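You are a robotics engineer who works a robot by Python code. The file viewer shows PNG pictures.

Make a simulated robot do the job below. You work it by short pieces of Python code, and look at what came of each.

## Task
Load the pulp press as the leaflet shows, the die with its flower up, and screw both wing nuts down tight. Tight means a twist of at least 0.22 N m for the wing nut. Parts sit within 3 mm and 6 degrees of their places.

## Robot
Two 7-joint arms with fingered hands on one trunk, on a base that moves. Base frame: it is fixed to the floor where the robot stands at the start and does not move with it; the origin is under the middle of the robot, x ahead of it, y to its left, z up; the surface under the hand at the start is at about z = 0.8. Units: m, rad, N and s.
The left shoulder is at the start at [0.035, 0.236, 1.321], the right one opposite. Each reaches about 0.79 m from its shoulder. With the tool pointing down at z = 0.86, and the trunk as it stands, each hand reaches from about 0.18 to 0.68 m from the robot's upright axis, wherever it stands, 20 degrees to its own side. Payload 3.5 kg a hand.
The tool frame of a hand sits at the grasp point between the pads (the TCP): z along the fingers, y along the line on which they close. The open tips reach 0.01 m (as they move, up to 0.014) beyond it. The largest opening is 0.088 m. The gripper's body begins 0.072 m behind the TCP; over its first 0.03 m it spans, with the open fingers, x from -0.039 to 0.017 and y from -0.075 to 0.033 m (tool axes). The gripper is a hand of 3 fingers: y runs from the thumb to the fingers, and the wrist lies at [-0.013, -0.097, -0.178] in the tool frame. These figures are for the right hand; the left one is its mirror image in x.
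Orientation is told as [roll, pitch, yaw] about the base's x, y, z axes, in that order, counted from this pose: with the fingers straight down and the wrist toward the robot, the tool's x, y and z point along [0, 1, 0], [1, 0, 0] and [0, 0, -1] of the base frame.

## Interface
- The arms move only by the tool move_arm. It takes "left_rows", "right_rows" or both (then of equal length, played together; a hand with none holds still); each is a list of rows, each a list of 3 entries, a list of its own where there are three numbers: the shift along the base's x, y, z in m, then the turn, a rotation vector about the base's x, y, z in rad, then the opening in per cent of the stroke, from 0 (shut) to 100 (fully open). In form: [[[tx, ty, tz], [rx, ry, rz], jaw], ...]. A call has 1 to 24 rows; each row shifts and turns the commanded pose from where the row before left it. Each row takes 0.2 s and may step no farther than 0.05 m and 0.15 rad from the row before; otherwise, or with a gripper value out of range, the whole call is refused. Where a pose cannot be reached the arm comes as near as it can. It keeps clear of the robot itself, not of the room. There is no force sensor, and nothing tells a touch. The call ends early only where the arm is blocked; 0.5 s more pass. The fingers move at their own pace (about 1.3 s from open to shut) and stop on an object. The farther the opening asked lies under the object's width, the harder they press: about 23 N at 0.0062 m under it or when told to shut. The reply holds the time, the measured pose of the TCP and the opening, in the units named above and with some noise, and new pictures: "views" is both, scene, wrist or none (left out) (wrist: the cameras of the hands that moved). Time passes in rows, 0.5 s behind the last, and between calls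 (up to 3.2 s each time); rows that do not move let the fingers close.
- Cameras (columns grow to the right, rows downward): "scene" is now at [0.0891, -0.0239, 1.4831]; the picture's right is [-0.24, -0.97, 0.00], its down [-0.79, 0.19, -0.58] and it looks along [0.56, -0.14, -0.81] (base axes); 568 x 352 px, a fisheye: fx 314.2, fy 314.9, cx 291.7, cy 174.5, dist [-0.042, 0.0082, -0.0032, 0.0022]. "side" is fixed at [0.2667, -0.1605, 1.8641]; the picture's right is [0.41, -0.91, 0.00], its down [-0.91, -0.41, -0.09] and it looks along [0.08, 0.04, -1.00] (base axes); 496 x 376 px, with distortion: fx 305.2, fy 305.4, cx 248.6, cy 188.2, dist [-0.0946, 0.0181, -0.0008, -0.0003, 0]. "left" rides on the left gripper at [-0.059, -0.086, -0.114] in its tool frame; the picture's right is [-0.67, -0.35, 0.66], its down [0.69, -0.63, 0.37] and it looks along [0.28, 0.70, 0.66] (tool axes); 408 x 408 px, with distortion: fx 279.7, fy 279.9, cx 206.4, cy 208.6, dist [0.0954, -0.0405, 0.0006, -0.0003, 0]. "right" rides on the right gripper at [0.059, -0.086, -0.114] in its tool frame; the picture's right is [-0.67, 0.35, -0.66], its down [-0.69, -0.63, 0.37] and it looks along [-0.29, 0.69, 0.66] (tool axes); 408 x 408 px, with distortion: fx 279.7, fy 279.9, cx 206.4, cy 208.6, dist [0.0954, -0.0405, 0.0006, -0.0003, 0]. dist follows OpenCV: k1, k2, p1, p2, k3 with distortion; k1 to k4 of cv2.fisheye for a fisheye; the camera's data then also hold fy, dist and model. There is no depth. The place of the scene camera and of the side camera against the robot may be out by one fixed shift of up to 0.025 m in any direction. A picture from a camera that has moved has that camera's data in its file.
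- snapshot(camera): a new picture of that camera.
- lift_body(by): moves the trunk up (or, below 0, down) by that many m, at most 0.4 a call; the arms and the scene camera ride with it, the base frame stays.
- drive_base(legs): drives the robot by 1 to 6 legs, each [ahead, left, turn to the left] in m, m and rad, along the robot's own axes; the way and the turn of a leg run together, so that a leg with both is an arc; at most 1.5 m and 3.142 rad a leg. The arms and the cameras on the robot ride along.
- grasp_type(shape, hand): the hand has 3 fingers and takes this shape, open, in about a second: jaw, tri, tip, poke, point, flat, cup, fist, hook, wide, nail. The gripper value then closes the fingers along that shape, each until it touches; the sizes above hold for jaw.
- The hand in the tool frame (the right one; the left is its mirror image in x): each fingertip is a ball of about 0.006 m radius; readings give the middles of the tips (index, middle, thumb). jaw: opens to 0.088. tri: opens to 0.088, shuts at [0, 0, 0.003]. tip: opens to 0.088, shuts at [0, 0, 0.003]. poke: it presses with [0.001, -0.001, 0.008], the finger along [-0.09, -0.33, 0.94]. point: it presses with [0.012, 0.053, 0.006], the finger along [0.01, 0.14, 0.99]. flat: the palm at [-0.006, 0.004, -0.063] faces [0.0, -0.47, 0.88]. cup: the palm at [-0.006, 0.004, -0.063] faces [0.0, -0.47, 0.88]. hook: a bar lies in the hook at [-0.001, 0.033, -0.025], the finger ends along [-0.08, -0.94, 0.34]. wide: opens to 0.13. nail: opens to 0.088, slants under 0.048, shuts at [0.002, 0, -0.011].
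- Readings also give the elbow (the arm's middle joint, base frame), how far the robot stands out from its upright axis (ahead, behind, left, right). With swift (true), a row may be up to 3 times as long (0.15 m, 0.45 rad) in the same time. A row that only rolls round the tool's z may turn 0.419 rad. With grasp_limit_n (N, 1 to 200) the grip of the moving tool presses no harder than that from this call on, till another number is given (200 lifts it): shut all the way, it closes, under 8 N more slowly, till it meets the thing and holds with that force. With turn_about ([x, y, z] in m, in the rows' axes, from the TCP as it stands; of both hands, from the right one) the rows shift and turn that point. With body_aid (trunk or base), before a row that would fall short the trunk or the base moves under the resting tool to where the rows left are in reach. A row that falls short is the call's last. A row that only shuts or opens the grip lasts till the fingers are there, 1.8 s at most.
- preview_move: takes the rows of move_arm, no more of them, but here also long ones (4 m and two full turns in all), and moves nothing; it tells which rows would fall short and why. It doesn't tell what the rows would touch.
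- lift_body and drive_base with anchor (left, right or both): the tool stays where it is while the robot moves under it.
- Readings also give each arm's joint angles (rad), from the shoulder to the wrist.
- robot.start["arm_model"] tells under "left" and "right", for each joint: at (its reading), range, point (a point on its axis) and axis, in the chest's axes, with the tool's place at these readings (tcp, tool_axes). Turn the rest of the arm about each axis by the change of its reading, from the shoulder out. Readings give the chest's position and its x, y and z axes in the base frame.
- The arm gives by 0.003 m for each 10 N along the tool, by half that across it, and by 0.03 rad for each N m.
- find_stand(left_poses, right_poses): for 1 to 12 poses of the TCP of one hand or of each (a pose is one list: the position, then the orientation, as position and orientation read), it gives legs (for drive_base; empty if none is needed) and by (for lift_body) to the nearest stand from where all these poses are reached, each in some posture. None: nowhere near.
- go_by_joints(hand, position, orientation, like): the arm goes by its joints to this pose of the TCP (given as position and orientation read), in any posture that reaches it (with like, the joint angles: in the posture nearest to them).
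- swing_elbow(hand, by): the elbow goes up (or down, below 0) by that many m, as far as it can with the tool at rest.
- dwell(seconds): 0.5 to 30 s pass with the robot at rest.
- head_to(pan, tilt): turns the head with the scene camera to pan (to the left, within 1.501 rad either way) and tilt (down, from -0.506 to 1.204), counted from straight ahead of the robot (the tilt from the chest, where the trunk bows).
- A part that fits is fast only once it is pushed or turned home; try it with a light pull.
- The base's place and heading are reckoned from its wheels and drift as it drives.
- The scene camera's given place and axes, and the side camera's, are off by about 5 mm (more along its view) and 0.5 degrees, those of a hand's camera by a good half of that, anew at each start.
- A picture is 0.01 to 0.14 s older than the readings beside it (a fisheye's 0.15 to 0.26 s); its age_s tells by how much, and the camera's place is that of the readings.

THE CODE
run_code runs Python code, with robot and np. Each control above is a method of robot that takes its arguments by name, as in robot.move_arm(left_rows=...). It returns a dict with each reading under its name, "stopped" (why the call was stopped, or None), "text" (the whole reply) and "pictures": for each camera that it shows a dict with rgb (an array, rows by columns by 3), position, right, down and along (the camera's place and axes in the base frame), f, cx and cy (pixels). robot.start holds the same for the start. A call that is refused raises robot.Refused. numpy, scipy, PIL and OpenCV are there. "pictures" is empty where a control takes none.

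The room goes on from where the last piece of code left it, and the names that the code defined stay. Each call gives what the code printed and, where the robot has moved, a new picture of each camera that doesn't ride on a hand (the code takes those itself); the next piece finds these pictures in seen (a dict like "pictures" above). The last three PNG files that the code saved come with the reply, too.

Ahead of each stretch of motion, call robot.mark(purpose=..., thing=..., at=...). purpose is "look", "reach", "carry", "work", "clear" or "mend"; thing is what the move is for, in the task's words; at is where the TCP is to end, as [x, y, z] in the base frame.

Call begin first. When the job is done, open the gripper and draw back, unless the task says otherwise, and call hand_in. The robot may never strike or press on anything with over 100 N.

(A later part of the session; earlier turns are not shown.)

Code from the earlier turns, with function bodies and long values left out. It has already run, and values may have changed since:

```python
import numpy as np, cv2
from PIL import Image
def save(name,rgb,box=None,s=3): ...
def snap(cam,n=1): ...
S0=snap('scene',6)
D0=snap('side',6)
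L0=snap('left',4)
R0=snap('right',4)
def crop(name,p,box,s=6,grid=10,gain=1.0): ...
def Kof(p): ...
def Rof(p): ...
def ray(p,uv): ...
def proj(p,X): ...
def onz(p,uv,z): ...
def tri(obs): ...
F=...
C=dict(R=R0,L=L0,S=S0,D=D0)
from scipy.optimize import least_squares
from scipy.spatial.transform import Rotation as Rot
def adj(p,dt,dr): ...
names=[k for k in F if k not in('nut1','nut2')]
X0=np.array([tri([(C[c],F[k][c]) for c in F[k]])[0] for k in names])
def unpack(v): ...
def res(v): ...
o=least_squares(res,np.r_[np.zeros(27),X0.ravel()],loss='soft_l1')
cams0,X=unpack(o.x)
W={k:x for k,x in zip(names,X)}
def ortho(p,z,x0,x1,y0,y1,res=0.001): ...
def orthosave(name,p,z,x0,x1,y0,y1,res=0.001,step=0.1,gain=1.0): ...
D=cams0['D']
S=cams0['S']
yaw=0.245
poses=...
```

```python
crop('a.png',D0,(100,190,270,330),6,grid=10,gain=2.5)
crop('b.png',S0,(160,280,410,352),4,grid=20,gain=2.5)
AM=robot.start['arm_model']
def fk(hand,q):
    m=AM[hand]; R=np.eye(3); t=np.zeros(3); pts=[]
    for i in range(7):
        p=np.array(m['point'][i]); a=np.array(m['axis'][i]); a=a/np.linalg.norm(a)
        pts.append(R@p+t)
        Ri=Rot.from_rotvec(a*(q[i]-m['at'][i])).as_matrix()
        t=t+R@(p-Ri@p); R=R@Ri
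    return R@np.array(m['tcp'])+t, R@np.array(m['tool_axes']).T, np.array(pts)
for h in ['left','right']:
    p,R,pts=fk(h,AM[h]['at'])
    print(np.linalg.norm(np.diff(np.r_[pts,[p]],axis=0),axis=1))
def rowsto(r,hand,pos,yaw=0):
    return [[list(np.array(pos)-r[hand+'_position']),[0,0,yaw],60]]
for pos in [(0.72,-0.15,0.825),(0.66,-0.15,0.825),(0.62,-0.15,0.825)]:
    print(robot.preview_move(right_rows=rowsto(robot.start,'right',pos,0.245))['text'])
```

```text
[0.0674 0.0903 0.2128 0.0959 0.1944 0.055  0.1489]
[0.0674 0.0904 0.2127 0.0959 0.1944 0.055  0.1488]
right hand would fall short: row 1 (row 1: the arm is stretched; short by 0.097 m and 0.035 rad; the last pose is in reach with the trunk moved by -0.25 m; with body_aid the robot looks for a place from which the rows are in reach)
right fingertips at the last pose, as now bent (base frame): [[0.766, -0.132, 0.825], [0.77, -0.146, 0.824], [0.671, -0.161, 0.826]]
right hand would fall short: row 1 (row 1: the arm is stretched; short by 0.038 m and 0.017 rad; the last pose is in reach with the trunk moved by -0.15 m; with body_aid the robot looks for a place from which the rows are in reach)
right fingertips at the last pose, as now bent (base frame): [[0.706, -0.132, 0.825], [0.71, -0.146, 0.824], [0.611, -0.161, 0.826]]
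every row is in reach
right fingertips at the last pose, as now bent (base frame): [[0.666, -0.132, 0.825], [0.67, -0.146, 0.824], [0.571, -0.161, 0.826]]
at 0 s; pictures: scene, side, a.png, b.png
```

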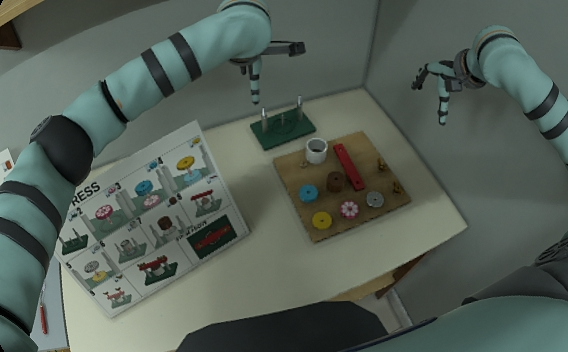

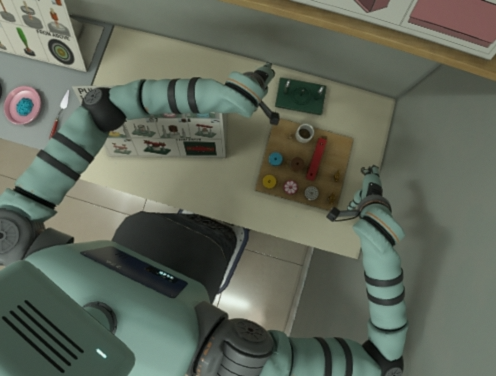

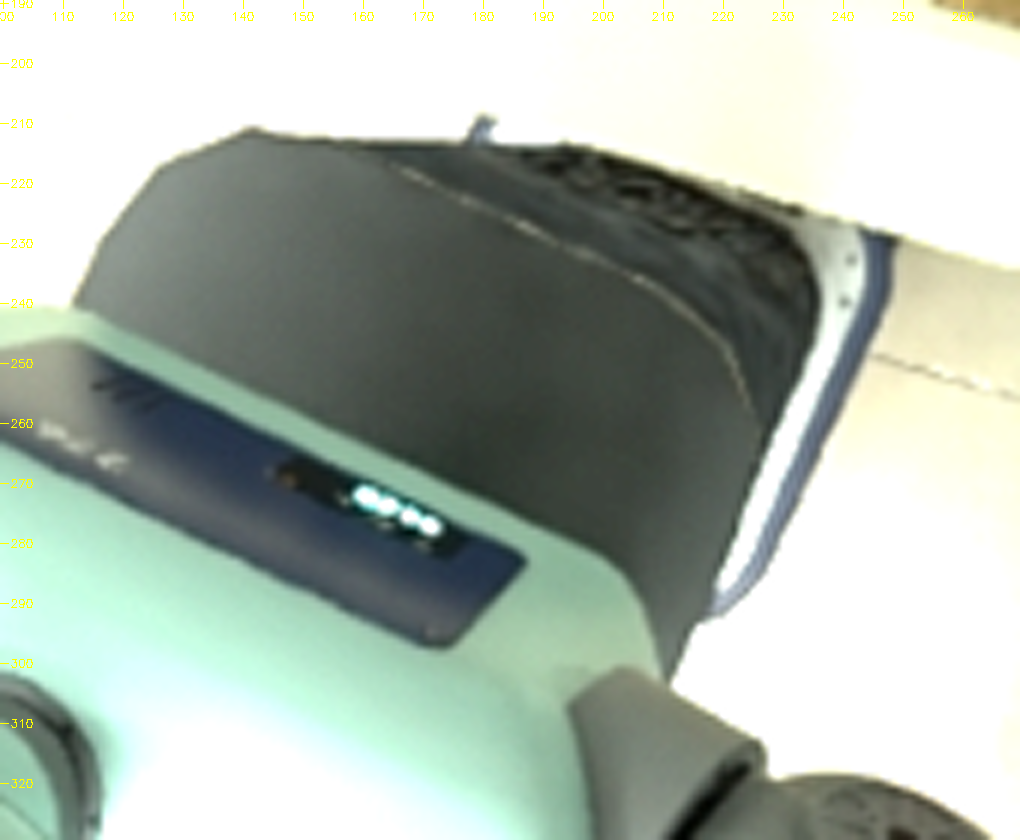

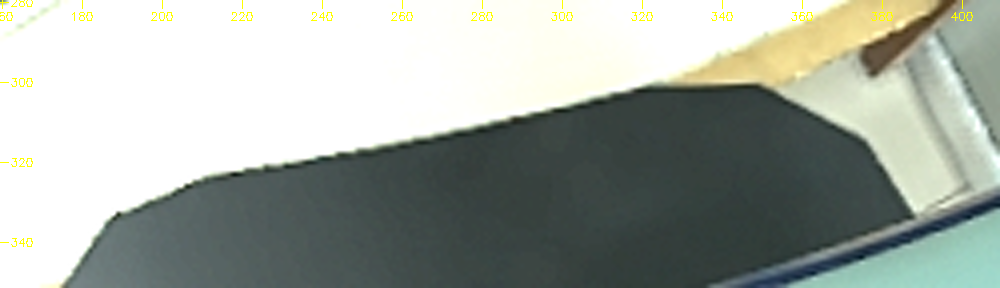

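```python
for a,b in [((141,211),(209,324)),((126,217),(187,334)),((205,236),(322,301)),((219,247),(349,301))]:
    print(tri([(D,a),(S,b)]))
print('leaflet TR',tri([(S,(196,119.5)),(cams0['L'],(287,360))]))
print('leaflet TL D', onz(D,(71,86),1.0), 'base corner',onz(D,(247,232),0.2),onz(D,(247,232),0.3), onz(D,(179,210),0.25))
for by in [-0.1,-0.2,-0.25,-0.3]:
    pass
yaw=0.245
def fs(poses):
    try:
        r=robot.find_stand(right_poses=poses); print(r['text'].replace('\n',' '))
    except Exception as e: print(e)
fs([[0.72,-0.15,0.825,0,0,yaw]])
fs([[0.72,-0.15,0.825,0,0,yaw],[0.72,-0.15,0.95,0,0,yaw]])
fs([[0.733,-0.204,0.91,0,0,yaw+d] for d in(-0.8,0,0.8)]+[[0.706,-0.095,0.91,0,0,yaw+d] for d in(-0.8,0,0.8)]+[[0.72,-0.15,0.825,0,0,yaw]])
```

```text
(array([0.1481, 0.078 , 1.1095]), [array([4.4, 3.8]), array([-11.3,  -2.4])])
(array([0.129 , 0.0919, 1.1553]), [array([4.1, 2.7]), array([-10.1,  -1.2])])
(array([ 0.1545, -0.0788,  1.0663]), [array([0.8, 1.7]), array([-3.2, -1.4])])
(array([ 0.1441, -0.1202,  1.0531]), [array([0.2, 0.4]), array([-0.8, -0.4])])
leaflet TR (array([0.5374, 0.0217, 1.0362]), [array([21.6,  7.3]), array([-63.2,  12.7])])
leaflet TL D [0.3865 0.4992 1.    ] base corner [ 0.1677 -0.182   0.2   ] [ 0.1728 -0.1806  0.3   ] [0.1274 0.1945 0.25  ]
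legs: [[0.0, 0.0, 0.262]] by: -0.3
legs: [[0.0, 0.0, 0.262]] by: -0.3
legs: [[0.0, 0.0, 0.524]] by: -0.3
at 0 s; pictures: scene, side
```

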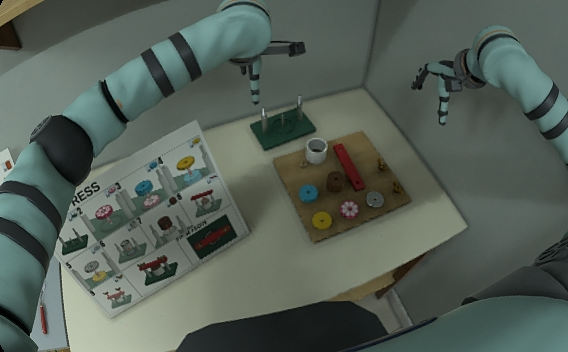

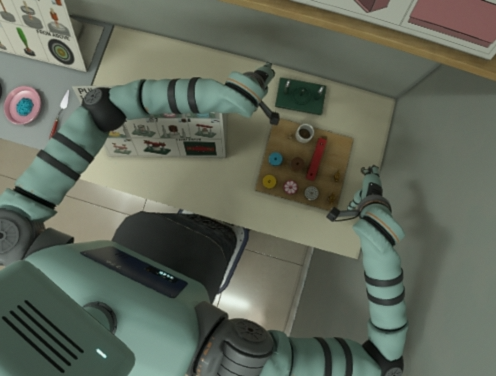

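```python
# leaflet top
br=onz(S,(250,231),0.805); bl=onz(S,(111,318),0.805); e=(bl-br)/np.linalg.norm(bl-br)
d=ray(S,(196,119.5)); t=((br-S['position'])@e)/(d@e); TR=S['position']+t*d
d=ray(D,(71,86)); t=((bl-D['position'])@e)/(d@e); TL=D['position']+t*d
print(br,bl,TR,TL)
R0tool=np.array([[0,1,0],[1,0,0],[0,0,-1.]]).T
def Rtool(rpy): return Rot.from_euler('xyz',rpy).as_matrix()@R0tool
def ik(hand,pos,rpy,chest_p,chest_R,q0=None,wq=0.002):
    m=AM[hand]; q0=np.array(m['at'] if q0 is None else q0); lo,hi=np.array(m['range']).T
    Rt=Rtool(rpy)
    def f(q):
        p,R,_=fk(hand,q)
        return np.r_[chest_p+chest_R@p-pos,0.2*Rot.from_matrix(chest_R@R@Rt.T).as_rotvec(),wq*(q-q0)]
    o=least_squares(f,np.clip(q0,lo+1e-3,hi-1e-3),bounds=(lo,hi))
    p,R,pts=fk(hand,o.x)
    return o.x,np.linalg.norm(o.fun[:6]),chest_p+chest_R@pts[3]
cR0=np.array(robot.start['chest axes']).T; cp0=np.array(robot.start['chest position'])
jobs={'die':(0.399,-0.245,0.825,0.245),'yel':(0.388,-0.171,0.82,0.245),'sieve':(0.41,-0.32,0.82,0.245),'bar':(0.526,-0.288,0.823,1.665),'nut2':(0.423,-0.388,0.83,0.2),'nut2b':(0.423,-0.388,0.83,1.7),'pin':(0.72,-0.15,0.825,0.245),'pinhi':(0.72,-0.15,0.95,0.245),
'B+':(0.733,-0.204,0.91,1.0),'B-':(0.733,-0.204,0.91,-0.9),'A+':(0.706,-0.095,0.91,1.0),'A-':(0.706,-0.095,0.91,-0.9)}
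for st in [(0,0.075,0.524,-0.2),(0,0.04,0.45,-0.2),(0,0.0,0.4,-0.2),(0,0.04,0.524,-0.15)]:
    Rz=Rot.from_euler('z',st[2]).as_matrix(); cp=Rz@cp0+[st[0],st[1],st[3]]; cR=Rz@cR0
    print(st)
    for k,j in jobs.items():
        q,er,el=ik('right',np.array(j[:3]),[0,0,j[3]],cp,cR)
        print('  ',k,np.round(q,2),round(er,4),np.round(el,2))
fs([[*j[:3],0,0,j[3]] for j in jobs.values()])
```

```text
[0.4075 0.0002 0.805 ] [0.2383 0.3836 0.805 ] [0.5483 0.0624 1.0583] [0.3752 0.444  1.0723]
(0, 0.075, 0.524, -0.2)
   die [ 0.44  2.27 -1.61  2.45 -0.4  -0.53  2.56] 0.0003 [ 0.23 -0.36  1.27]
   yel [-0.71  2.4  -0.46  2.51 -0.2  -0.91  3.  ] 0.012 [ 0.33 -0.27  1.27]
   sieve [ 1.36  2.49 -2.34  2.18  0.8  -0.14  0.84] 0.0002 [ 0.13 -0.4   1.21]
   bar [-0.05  0.96  0.62  1.32  2.4  -2.41 -0.62] 0.0001 [ 0.27 -0.34  0.94]
   nut2 [-0.67  0.58  1.04  1.98  1.63 -1.57  0.14] 0.0001 [ 0.06 -0.36  0.92]
   nut2b [-0.43  0.94  0.89  1.39  2.68 -2.61 -0.68] 0.0001 [ 0.18 -0.39  0.96]
   pin [ 0.4   1.08 -0.15  1.29  1.27 -1.23  0.58] 0.0 [ 0.36 -0.29  0.99]
   pinhi [ 0.54  1.22 -0.07  1.36  1.48 -1.55  0.71] 0.0 [ 0.38 -0.29  1.04]
   B+ [ 0.77  1.08  0.14  0.65  1.79 -1.8  -0.5 ] 0.0002 [ 0.41 -0.24  1.05]
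   B- [ 0.71  1.08 -0.25  1.18  1.15 -2.06  1.97] 0.0001 [ 0.4  -0.25  1.03]
   A+ [ 0.63  1.    0.04  1.14  1.78 -1.71 -0.13] 0.0001 [ 0.4  -0.25  1.  ]
   A- [ 0.79  0.89 -0.27  1.31  1.23 -2.43  2.32] 0.0001 [ 0.42 -0.19  1.  ]
(0, 0.04, 0.45, -0.2)
   die [ 0.21  2.16 -1.18  2.5   0.04 -0.64  2.29] 0.0002 [ 0.24 -0.41  1.25]
   yel [-1.15  1.97  0.4   2.51  0.48 -0.99  2.15] 0.0036 [ 0.27 -0.41  1.2 ]
   sieve [ 1.25  2.3  -2.19  2.28  0.26 -0.3   1.57] 0.0003 [ 0.16 -0.44  1.22]
   bar [ 0.09  0.94  0.44  1.38  2.33 -2.31 -0.59] 0.0001 [ 0.27 -0.37  0.94]
   nut2 [-0.63  0.66  0.87  2.08  1.53 -1.51  0.3 ] 0.0001 [ 0.05 -0.41  0.93]
   nut2b [-0.32  0.94  0.75  1.51  2.61 -2.52 -0.61] 0.0001 [ 0.17 -0.42  0.95]
   pin [ 0.59  0.96 -0.27  1.23  1.19 -1.27  0.63] 0.0 [ 0.37 -0.3   0.98]
   pinhi [ 0.75  1.07 -0.21  1.31  1.39 -1.6   0.76] 0.0 [ 0.39 -0.3   1.03]
   B+ [ 0.91  0.96  0.03  0.64  1.72 -1.74 -0.47] 0.0002 [ 0.41 -0.26  1.05]
   B- [ 0.88  0.91 -0.32  1.08  1.05 -2.09  1.98] 0.0001 [ 0.41 -0.25  1.02]
   A+ [ 0.8   0.88 -0.09  1.06  1.69 -1.68 -0.11] 0.0001 [ 0.4  -0.26  1.01]
   A- [ 0.93  0.68 -0.29  1.16  1.05 -2.4   2.26] 0.0001 [ 0.41 -0.18  1.  ]
(0, 0.0, 0.4, -0.2)
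   die [-0.51  0.94  0.27  2.49  1.09 -1.51  1.07] 0.0 [ 0.11 -0.48  0.95]
   yel [-0.23  0.79 -0.01  2.51  1.04 -1.84  1.28] 0.0124 [ 0.15 -0.43  0.89]
   sieve [ 0.29  2.13 -1.22  2.37  0.01 -0.49  2.19] 0.0003 [ 0.21 -0.46  1.24]
   bar [ 0.19  0.91  0.29  1.44  2.27 -2.21 -0.55] 0.0001 [ 0.27 -0.41  0.93]
   nut2 [-0.6   0.75  0.7   2.17  1.43 -1.46  0.47] 0.0 [ 0.06 -0.46  0.93]
   nut2b [-0.23  0.92  0.63  1.62  2.54 -2.42 -0.56] 0.0001 [ 0.17 -0.46  0.94]
   pin [ 0.73  0.84 -0.36  1.17  1.12 -1.29  0.68] 0.0001 [ 0.37 -0.31  0.98]
   pinhi [ 0.88  0.93 -0.3   1.26  1.32 -1.62  0.81] 0.0001 [ 0.39 -0.31  1.03]
   B+ [ 1.01  0.85 -0.05  0.63  1.66 -1.69 -0.44] 0.0002 [ 0.41 -0.29  1.05]
   B- [ 1.01  0.76 -0.39  0.97  0.98 -2.09  2.  ] 0.0001 [ 0.41 -0.25  1.03]
   A+ [ 0.93  0.76 -0.18  0.99  1.61 -1.63 -0.1 ] 0.0001 [ 0.4  -0.27  1.01]
   A- [ 1.07  0.54 -0.37  0.99  0.97 -2.32  2.24] 0.0001 [ 0.41 -0.19  1.02]
(0, 0.04, 0.524, -0.15)
   die [-0.23  2.04 -0.94  2.41 -0.18 -0.8   2.57] 0.0002 [ 0.29 -0.39  1.27]
   yel [-0.68  0.83  0.13  2.49  0.73 -1.35  1.13] 0.0001 [ 0.11 -0.42  1.  ]
   sieve [-0.24  2.1  -1.1   2.22 -0.68 -0.67  2.99] 0.0003 [ 0.29 -0.39  1.28]
   bar [-0.03  0.85  0.54  1.34  2.21 -2.24 -0.74] 0.0001 [ 0.26 -0.36  0.97]
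   nut2 [-0.23  2.13 -1.22  2.03  1.75  0.65 -0.05] 0.0001 [ 0.28 -0.39  1.29]
   nut2b [-0.37  0.8   0.82  1.46  2.47 -2.5  -0.75] 0.0001 [ 0.18 -0.4   0.97]
   pin [ 0.44  0.99 -0.25  1.22  1.14 -1.12  0.61] 0.0 [ 0.37 -0.3   1.02]
   pinhi [ 0.53  1.13 -0.15  1.38  1.35 -1.45  0.75] 0.0 [ 0.38 -0.31  1.06]
   B+ [ 0.7   0.99  0.11  0.72  1.74 -1.65 -0.52] 0.0002 [ 0.41 -0.27  1.06]
   B- [ 0.7   0.97 -0.29  1.15  1.04 -2.    2.01] 0.0001 [ 0.41 -0.26  1.05]
   A+ [ 0.61  0.92 -0.03  1.13  1.67 -1.56 -0.18] 0.0001 [ 0.39 -0.26  1.03]
   A- [ 0.77  0.75 -0.28  1.23  1.04 -2.31  2.28] 0.0001 [ 0.41 -0.19  1.02]
legs: [[0.0, -0.15, 0.0], [0.0, 0.0, 1.571]] by: -0.1
at 0 s; pictures: scene, side
```

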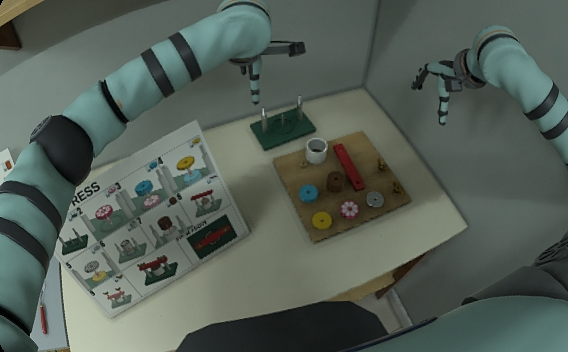

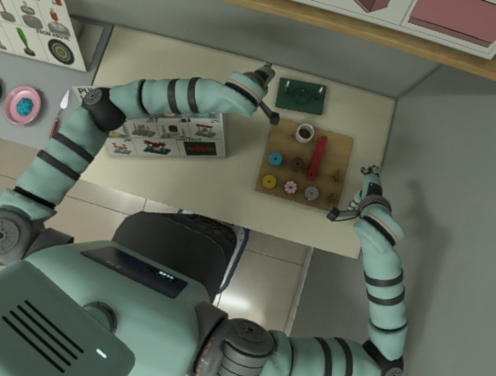

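```python
print(ik('right',np.array([0.72,-0.15,0.825]),[0,0,0.245],cp0,cR0))
robot.mark(purpose='reach',thing='die',at=[0.42,-0.37,1.13])
r=robot.drive_base(legs=[[-0.01,0.04,0.52]],anchor='right'); print(r['text'])
```

```text
(array([ 1.0719,  0.1649, -1.1946,  0.197 ,  1.345 , -0.33  ,  0.1444]), np.float64(0.07649108298804277), array([ 0.294 , -0.2119,  1.1651]))
clock: 6.7
left_position: [0.5157, 0.2131, 1.1153]
left_orientation: [0.002, 0.003, 0.43]
left_grip_width: 0.0876
left_shape: jaw
left_fingertips: [[-0.0057, 0.049, 0.0021], [0.0091, 0.051, 0.003], [-0.0002, -0.0504, 0.0011]]
left_joint angles: [1.368, 0.251, -1.031, 1.26, 1.237, -1.784, 1.731]
left_elbow: [0.1975, 0.3595, 1.2582]
right_position: [0.4141, -0.3781, 1.129]
right_orientation: [0.003, 0.005, -0.024]
right_grip_width: 0.0876
right_shape: jaw
right_fingertips: [[0.0055, 0.0494, 0.0024], [-0.0088, 0.0504, 0.0029], [0.0001, -0.0494, 0.0017]]
right_joint angles: [-0.703, 0.942, 0.997, 2.246, 1.637, -1.689, 0.906]
right_elbow: [0.0642, -0.4668, 1.1932]
trunk travel left (down, up): [-0.378, 0.076]
robot x, y, heading: [-0.015, 0.0316, 0.431]
stands out: [0.622, 0.263, 0.301, 0.594]
chest position: [-0.0366, 0.021, 1.3043]
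chest axes: [[0.9093, 0.4158, -0.0179], [-0.4158, 0.9094, 0.0018], [0.0171, 0.0058, 0.9998]]
head pan, tilt: [-0.239, 0.934]
stopped in leg 1: the robot was blocked (the scanner: something stands in the base's way); the commanded pose is now the measured one
at 7 s; pictures: scene, side
```

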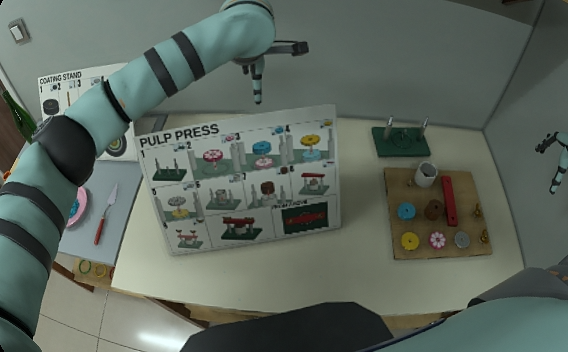

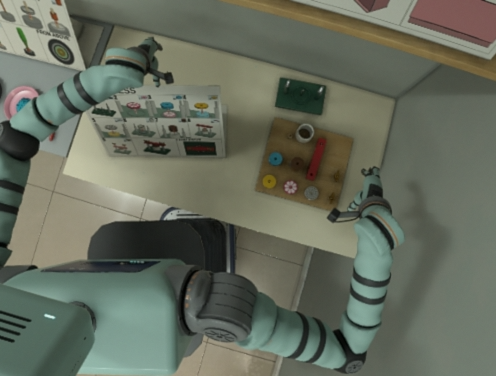

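```python
S1=snap('scene',8); D1=snap('side',4); R1=snap('right',4)
crop('a.png',S1,(135,98,350,260),6,grid=0,gain=1.5)
crop('b.png',S1,(360,105,510,270),7,gain=1.4)
print(D1['position'],D1['right'])
cR=np.array(r['chest axes']).T; cp=np.array(r['chest position'])
Rd=Rot.from_euler('z',-0.024).as_matrix()
for by in [-0.15,-0.2]:
    print(by)
    for k,j in jobs.items():
        for y in ([j[3],0.65] if k in('die','yel','sieve') else [j[3]]):
            q,er,el=ik('right',Rd@np.array(j[:3]),[0,0,y],cp+[0,0,by],cR,q0=[0,1,0,2,1.3,-1.4,0.7])
            print('  ',k,y,np.round(q,2),round(er,4),np.round(el,2))
```

```text
[ 0.2666 -0.1607  1.8641] [ 0.4145 -0.9101  0.    ]
-0.15
   die 0.245 [-0.61  0.74  0.34  2.32  1.03 -1.32  0.71] 0.0 [ 0.05 -0.42  0.98]
   die 0.65 [-0.61  0.81  0.4   2.21  1.4  -1.21  0.14] 0.0 [ 0.06 -0.44  0.99]
   yel 0.245 [-0.46  0.73  0.09  2.42  0.84 -1.5   0.99] 0.0 [ 0.08 -0.4   0.95]
   yel 0.65 [-0.5   0.88  0.15  2.33  1.13 -1.22  0.48] 0.0 [ 0.09 -0.43  0.99]
   sieve 0.245 [-0.68  0.74  0.52  2.14  1.23 -1.19  0.4 ] 0.0 [ 0.03 -0.43  0.99]
   sieve 0.65 [-0.6   0.73  0.59  2.01  1.62 -1.33 -0.16] 0.0 [ 0.05 -0.42  0.98]
   bar 1.665 [ 0.15  0.92  0.31  1.21  2.2  -2.15 -0.82] 0.0001 [ 0.25 -0.37  0.98]
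   nut2 0.2 [-0.66  0.74  0.67  1.97  1.41 -1.23  0.21] 0.0 [ 0.03 -0.43  0.99]
   nut2b 1.7 [-0.27  0.95  0.59  1.39  2.42 -2.28 -0.9 ] 0.0001 [ 0.16 -0.43  1.  ]
   pin 0.245 [ 0.62  0.79 -0.17  1.    1.06 -1.16  0.41] 0.0001 [ 0.35 -0.27  1.  ]
   pinhi 0.245 [ 0.72  0.92 -0.12  1.18  1.23 -1.52  0.6 ] 0.0 [ 0.36 -0.29  1.05]
   B+ 1.0 [ 1.09  0.87  0.12  0.21  1.47 -1.56 -0.83] 0.005 [ 0.4  -0.24  1.12]
   B- -0.9 [ 0.87  0.74 -0.16  0.9   0.72 -1.88  1.77] 0.0001 [ 0.38 -0.23  1.05]
   A+ 1.0 [ 0.84  0.77 -0.02  0.85  1.56 -1.6  -0.32] 0.0001 [ 0.38 -0.24  1.05]
   A- -0.9 [ 0.91  0.52 -0.11  0.99  0.64 -2.12  1.98] 0.0001 [ 0.38 -0.16  1.03]
-0.2
   die 0.245 [-0.6   0.8   0.48  2.41  1.2  -1.48  0.81] 0.0 [ 0.06 -0.43  0.94]
   die 0.65 [-0.6   0.84  0.54  2.29  1.54 -1.39  0.25] 0.0 [ 0.07 -0.44  0.95]
   yel 0.245 [-0.48  1.19  0.09  2.51  0.95 -1.4   1.37] 0.0016 [ 0.15 -0.46  1.01]
   yel 0.65 [-0.49  0.93  0.28  2.43  1.29 -1.37  0.58] 0.0 [ 0.11 -0.44  0.95]
   sieve 0.245 [-0.67  0.76  0.66  2.23  1.37 -1.38  0.48] 0.0 [ 0.04 -0.43  0.94]
   sieve 0.65 [-0.6   0.77  0.71  2.09  1.73 -1.48 -0.02] 0.0 [ 0.05 -0.43  0.94]
   bar 1.665 [ 0.14  1.01  0.31  1.29  2.33 -2.2  -0.69] 0.0001 [ 0.26 -0.39  0.96]
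   nut2 0.2 [-0.65  0.76  0.8   2.04  1.52 -1.41  0.31] 0.0 [ 0.04 -0.44  0.95]
   nut2b 1.7 [-0.33  1.04  0.64  1.46  2.56 -2.32 -0.77] 0.0001 [ 0.16 -0.45  0.97]
   pin 0.245 [ 0.65  0.85 -0.15  1.11  1.12 -1.31  0.5 ] 0.0001 [ 0.35 -0.28  0.97]
   pinhi 0.245 [ 0.8   0.96 -0.12  1.2   1.31 -1.64  0.65] 0.0001 [ 0.37 -0.29  1.02]
   B+ 1.0 [ 1.15  0.91  0.11  0.25  1.49 -1.67 -0.72] 0.0019 [ 0.4  -0.24  1.09]
   B- -0.9 [ 0.92  0.77 -0.11  0.95  0.77 -2.03  1.78] 0.0001 [ 0.39 -0.23  1.01]
   A+ 1.0 [ 0.9   0.81 -0.02  0.9   1.61 -1.71 -0.21] 0.0001 [ 0.39 -0.24  1.02]
   A- -0.9 [ 0.97  0.51 -0.03  1.03  0.65 -2.26  1.98] 0.0001 [ 0.39 -0.16  0.99]
at 7 s; pictures: a.png, b.png
```

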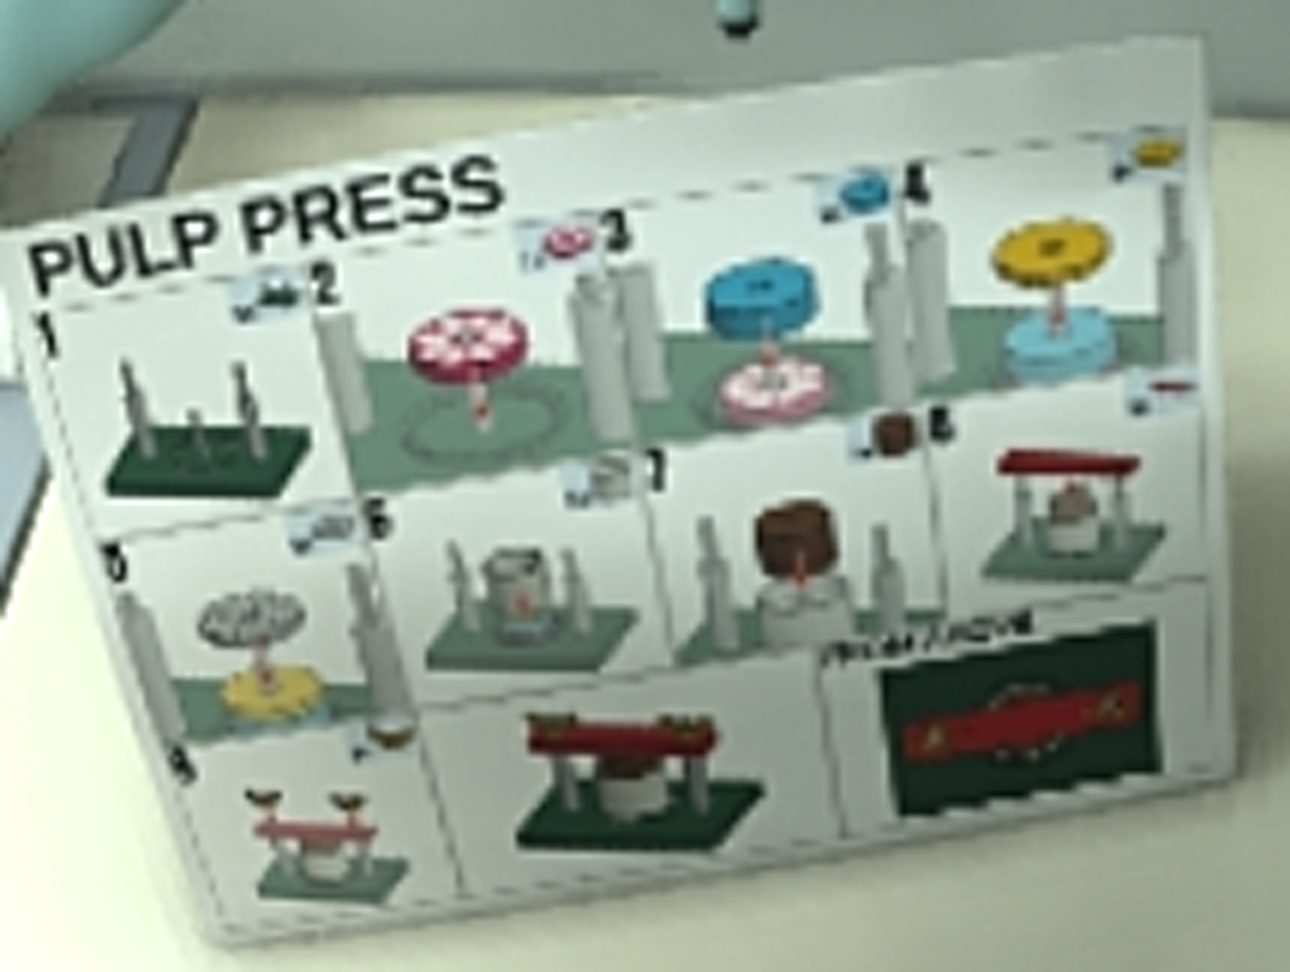

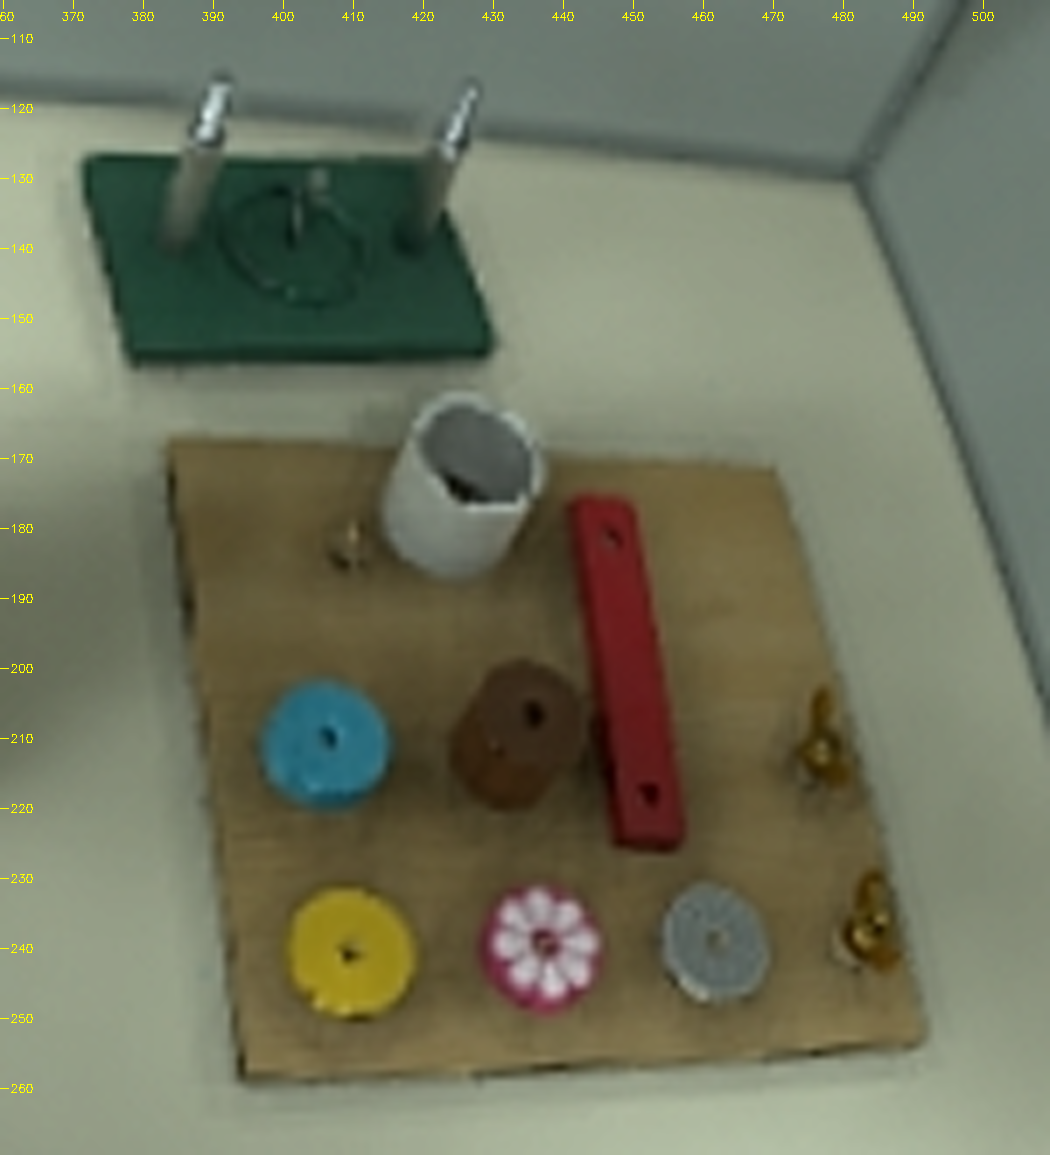

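```python
robot.mark(purpose='reach',thing='die',at=[0.414,-0.378,0.96])
r=robot.lift_body(by=-0.17,anchor='left'); print(r['text'])
R2=snap('right',4); S2=snap('scene',6)
crop('a.png',R1,(0,0,204,408),3,grid=20,gain=1.2)
crop('b.png',R2,(0,0,408,408),2.5,grid=20,gain=1.2)
```

```text
clock: 10.0
left_position: [0.5158, 0.2123, 1.1171]
left_orientation: [0.002, 0.003, 0.432]
left_grip_width: 0.0876
left_shape: jaw
left_fingertips: [[-0.0057, 0.049, 0.0021], [0.0091, 0.051, 0.003], [-0.0002, -0.0504, 0.0011]]
left_joint angles: [1.803, 0.375, -0.86, 1.368, 1.73, -2.262, 1.979]
left_elbow: [0.2407, 0.3793, 1.1795]
right_position: [0.4144, -0.3769, 0.9606]
right_orientation: [0.003, 0.006, -0.024]
right_grip_width: 0.0876
right_shape: jaw
right_fingertips: [[0.0055, 0.0494, 0.0024], [-0.0088, 0.0504, 0.0029], [0.0001, -0.0494, 0.0017]]
right_joint angles: [-1.101, 0.955, 1.197, 2.295, 1.649, -1.215, 0.761]
right_elbow: [0.036, -0.4542, 1.1241]
trunk travel left (down, up): [-0.208, 0.246]
robot x, y, heading: [-0.015, 0.0316, 0.431]
stands out: [0.622, 0.263, 0.298, 0.594]
chest position: [0.0044, 0.0391, 1.1298]
chest axes: [[0.8969, 0.4104, -0.1648], [-0.4158, 0.9094, 0.0018], [0.1506, 0.0669, 0.9863]]
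head pan, tilt: [-0.239, 0.934]
at 10 s; pictures: scene, side, a.png, b.png
```

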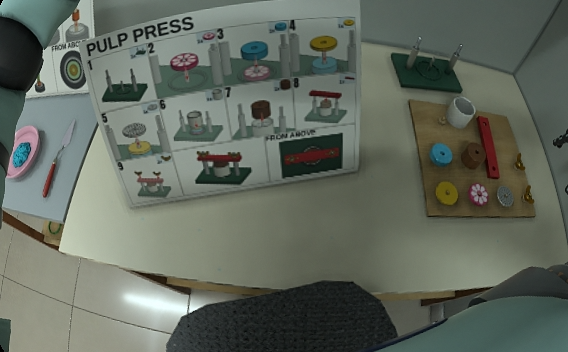

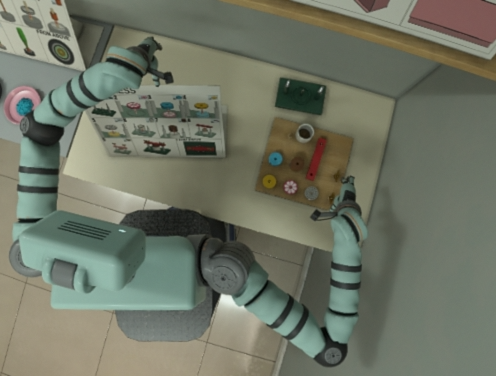

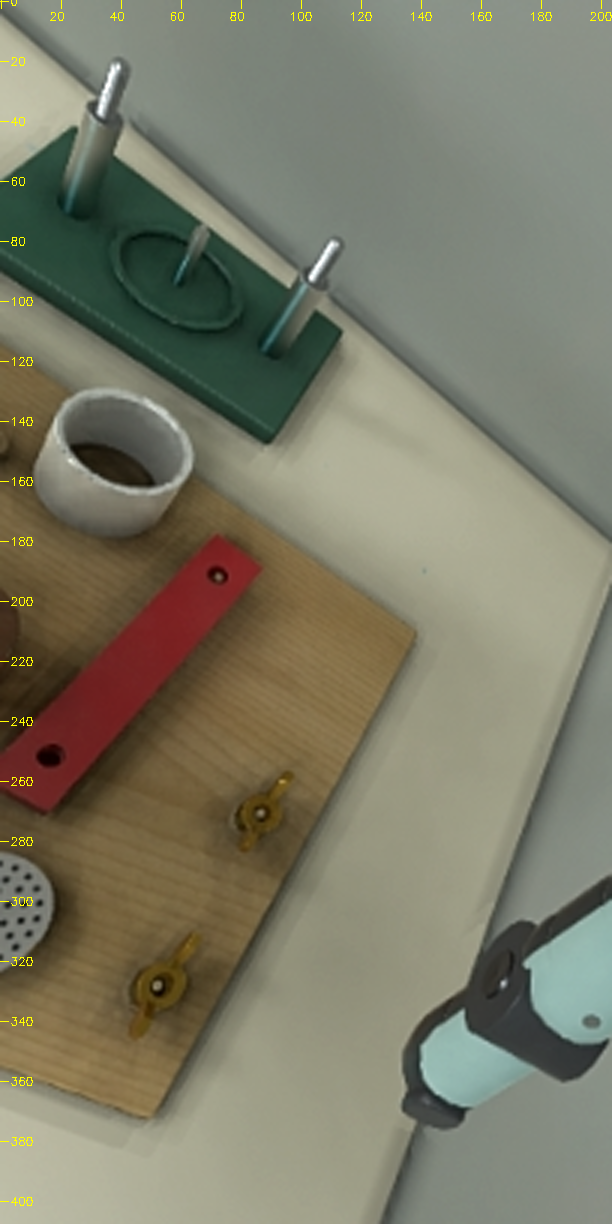

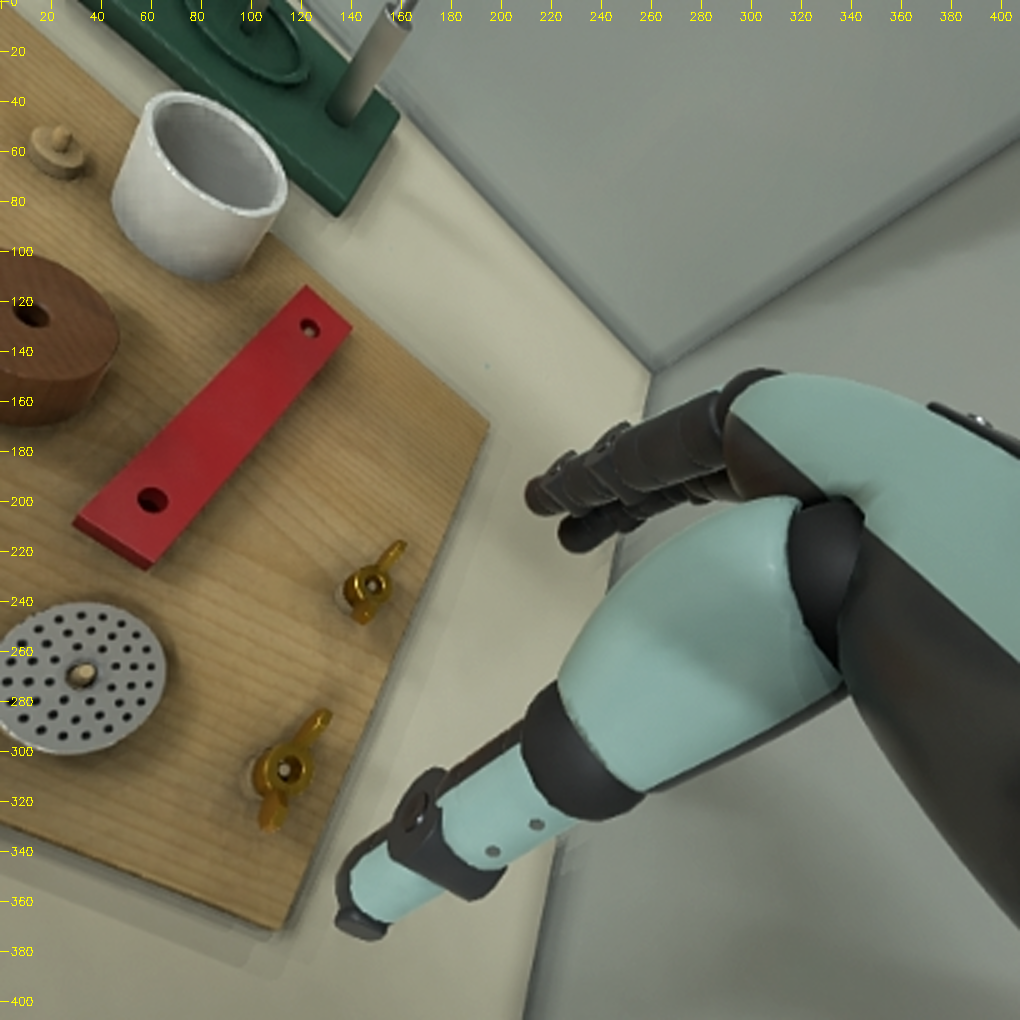

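```python
ps=[robot.snapshot(camera='right') for i in range(6)]
print(ps[0]['text'])
for p in ps:
    q=p['pictures']['right']; print(q['position'],q['right'],q['along'])
print(R2['position'],r['right_position'],r['right_orientation'])
crop('a.png',R2,(0,0,170,140),6,gain=1.2)
crop('b.png',R2,(0,100,180,250),6,gain=1.2)
crop('c.png',R2,(0,205,180,380),6,gain=1.2)
```

```text
taken
[ 0.3308 -0.3171  1.076 ] [ 0.3365 -0.6802  0.6512] [ 0.6834 -0.2994 -0.6658]
[ 0.3308 -0.3171  1.076 ] [ 0.3365 -0.6802  0.6512] [ 0.6834 -0.2994 -0.6658]
[ 0.3308 -0.3171  1.076 ] [ 0.3365 -0.6802  0.6512] [ 0.6834 -0.2994 -0.6658]
[ 0.3308 -0.3171  1.076 ] [ 0.3365 -0.6802  0.6512] [ 0.6834 -0.2994 -0.6658]
[ 0.3308 -0.3171  1.076 ] [ 0.3365 -0.6802  0.6512] [ 0.6834 -0.2994 -0.6658]
[ 0.3308 -0.3171  1.076 ] [ 0.3365 -0.6802  0.6512] [ 0.6834 -0.2994 -0.6658]
[ 0.3308 -0.3171  1.076 ] [0.4144, -0.3769, 0.9606] [0.003, 0.006, -0.024]
at 10 s; pictures: a.png, b.png, c.png
```

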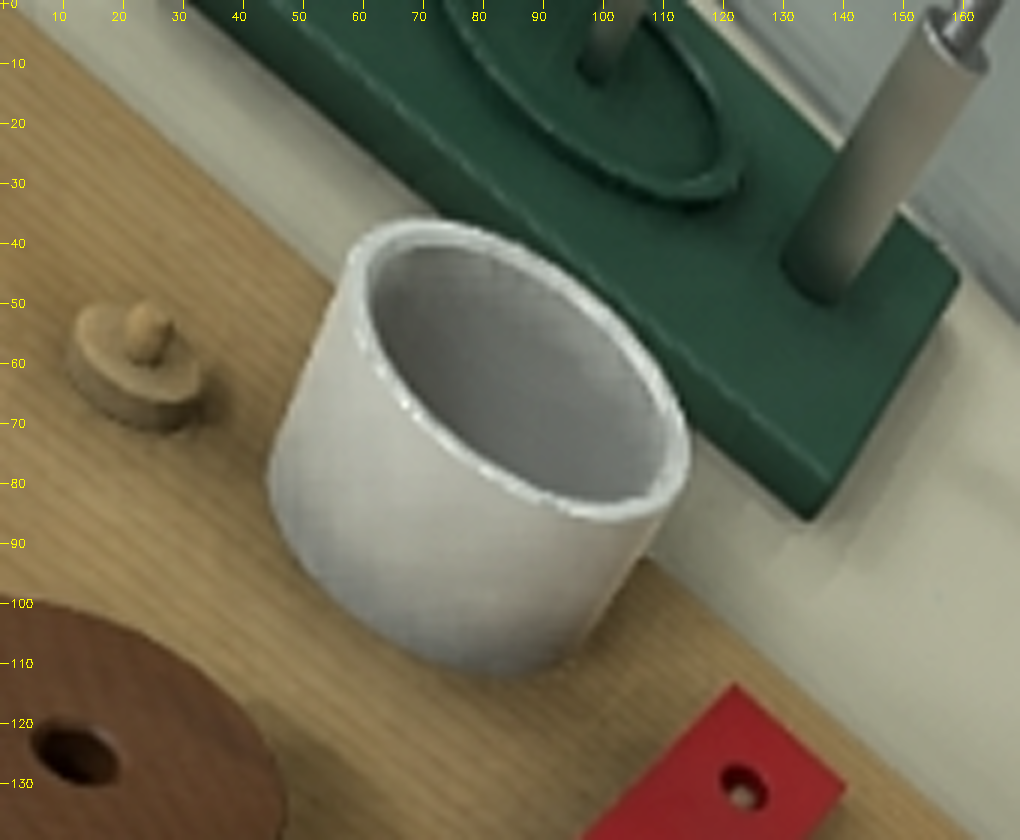

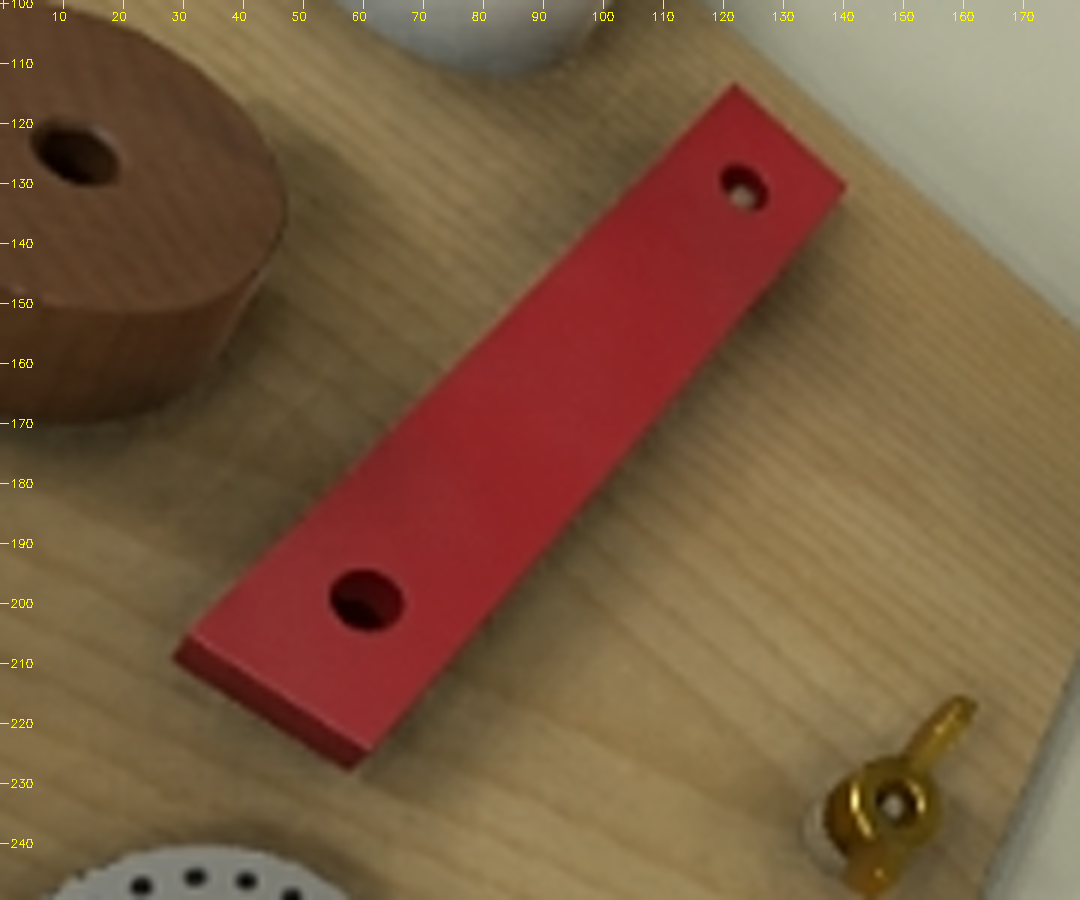

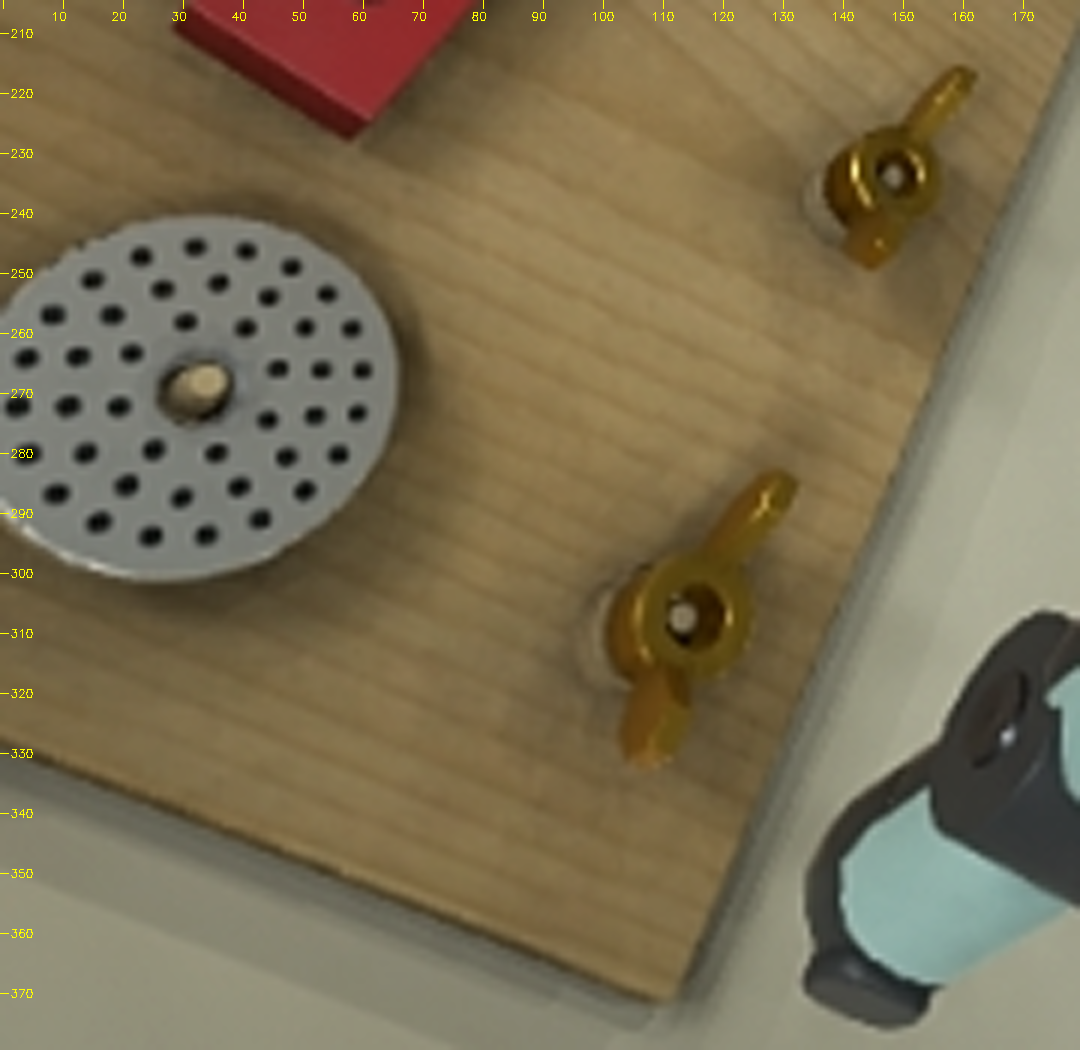

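```python
def ext(p,rd):
    Rt=Rtool(rd['right_orientation']); return Rt.T@(p['position']-np.array(rd['right_position'])), Rt.T@Rof(p)
for p,rd in [(R0,robot.start),(R1,dict(right_position=[0.4141,-0.3781,1.129],right_orientation=[0.003,0.005,-0.024])),(R2,r)]:
    t,Rr=ext(p,rd); print(t,Rot.from_matrix(Rr).as_rotvec())
# refine R1 features from R0 by local template matching
def track(p0,uv0,p1,uv1,h=7,srch=5):
    a=cv2.getRectSubPix(p0['rgb'],(2*h+1,2*h+1),tuple(map(float,uv0))).astype(np.float32)
    b=cv2.getRectSubPix(p1['rgb'],(2*(h+srch)+1,)*2,tuple(map(float,uv1))).astype(np.float32)
    m=cv2.matchTemplate(b,a,cv2.TM_CCOEFF_NORMED); j,i=np.unravel_index(m.argmax(),m.shape)
    if 0<i<2*srch and 0<j<2*srch:
        dx=(m[j,i-1]-m[j,i+1])/(2*(m[j,i-1]-2*m[j,i]+m[j,i+1])); dy=(m[j-1,i]-m[j+1,i])/(2*(m[j-1,i]-2*m[j,i]+m[j+1,i]))
    else: dx=dy=0
    return np.array(uv1)+[i-srch+dx,j-srch+dy],m.max()
o0={k:F[k]['R'] for k in ['Pbase','Bbase','cNR','cFR','barF','barN','bFR','bNR','sleeve','nut1','nut2']}
o0['barFL']=(72.5,179.3);o0['barFR']=(87.5,190.5)
o2=dict(Pbase=(99.5,10.5),Bbase=(136,44),cNR=(137.3,79.5),cFR=(159.5,45.5),barF=(123.4,130.7),barN=(60.6,199.4),bFR=(195.5,169),bNR=(111,371),barFL=(122,113),barFR=(140.8,130.3),nut1=(148.3,233.8),nut2=(113.2,307.3))
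for k in o2:
    u1,sc=track(R0,o0[k],R1,o0[k]); print(k,u1-o0[k],round(float(sc),2),tri([(R1,u1),(R2,o2[k])]))
Rt=Rtool(r['right_orientation'])
im=crop('a.png',R2,(120,160,260,390),5,grid=10,gain=2)
def over(name,p,box,curves,s=6,gain=1.2,grid=10):
    im=crop(name,p,box,s,grid,gain); cols=[(0,255,0),(255,0,255),(0,255,255),(255,128,0),(255,255,255)]
    for i,c in enumerate(curves):
        c=np.array(c,float); uv=proj(p,c) if c.shape[-1]==3 else c
        uv=(uv.reshape(-1,2)-[max(int(box[0]),0),max(int(box[1]),0)]+0.5)*s-0.5
        for u in uv:
            if np.all(np.abs(u)<5000): cv2.circle(im,(int(round(u[0])),int(round(u[1]))),1,cols[i%5],-1)
    Image.fromarray(im).save(name); return im
def sph(p,c,rad,n=48):
    d=c-p['position']; L=np.linalg.norm(d); d=d/L; a=np.cross(d,[0,0,1.]); a/=np.linalg.norm(a); b=np.cross(d,a); t=np.linspace(0,2*np.pi,n,endpoint=False)
    return c+rad*(np.outer(np.cos(t),a)+np.outer(np.sin(t),b))
tips=[np.array(r['right_position'])+Rt@np.array(t) for t in r['right_fingertips']]
over('a.png',R2,(120,160,260,390),[sph(R2,t,0.006) for t in tips],5,2.0);
```

```text
[ 0.0584 -0.0872 -0.114 ] [-0.7271  0.8187  2.2818]
[ 0.0587 -0.0863 -0.115 ] [-0.7238  0.8188  2.2828]
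[ 0.0581 -0.0857 -0.1147] [-0.7251  0.8176  2.2829]
Pbase [-1.9855 -1.0428] 0.91 (array([ 0.7032, -0.1656,  0.8312]), [array([0.5, 0.3]), array([-0.6, -0.5])])
Bbase [-1.1691 -2.145 ] 0.95 (array([ 0.7197, -0.2174,  0.8289]), [array([0., 0.]), array([-0., -0.])])
cNR [-1.0864 -1.8221] 0.99 (array([ 0.6753, -0.2523,  0.8223]), [array([0.2, 0.2]), array([-0.3, -0.3])])
cFR [-1.2027 -1.8143] 0.99 (array([ 0.7811, -0.2307,  0.8204]), [array([0., 0.]), array([-0., -0.])])
barF [-0.3219 -1.9047] 0.95 (array([ 0.5739, -0.2906,  0.835 ]), [array([0., 0.]), array([-0., -0.])])
barN [ 0.3509 -2.0344] 0.98 (array([ 0.4624, -0.3   ,  0.8325]), [array([0.1, 0. ]), array([-0.1, -0.1])])
bFR [-0.375  -2.5449] 0.98 (array([ 0.6448, -0.3902,  0.8124]), [array([0.1, 0.2]), array([-0.2, -0.2])])
bNR [ 1.2884 -3.2311] 0.98 (array([ 0.3819, -0.4287,  0.8078]), [array([ 0.2, -0.7]), array([-0.2,  1. ])])
barFL [-0.5694 -1.9289] 0.99 (array([ 0.5914, -0.2758,  0.8364]), [array([-0., -0.]), array([0., 0.])])
barFR [-0.7813 -1.9748] 0.96 (array([ 0.5926, -0.3022,  0.8371]), [array([0.2, 0.2]), array([-0.3, -0.3])])
nut1 [ 0.1114 -2.4489] 0.87 (array([ 0.4923, -0.381 ,  0.8338]), [array([-0.1, -0.2]), array([0.2, 0.3])])
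nut2 [ 1.1303 -2.8108] 0.82 (array([ 0.4157, -0.393 ,  0.8308]), [array([-0.1, -0.6]), array([0.2, 0.9])])
at 10 s; pictures: a.png
```

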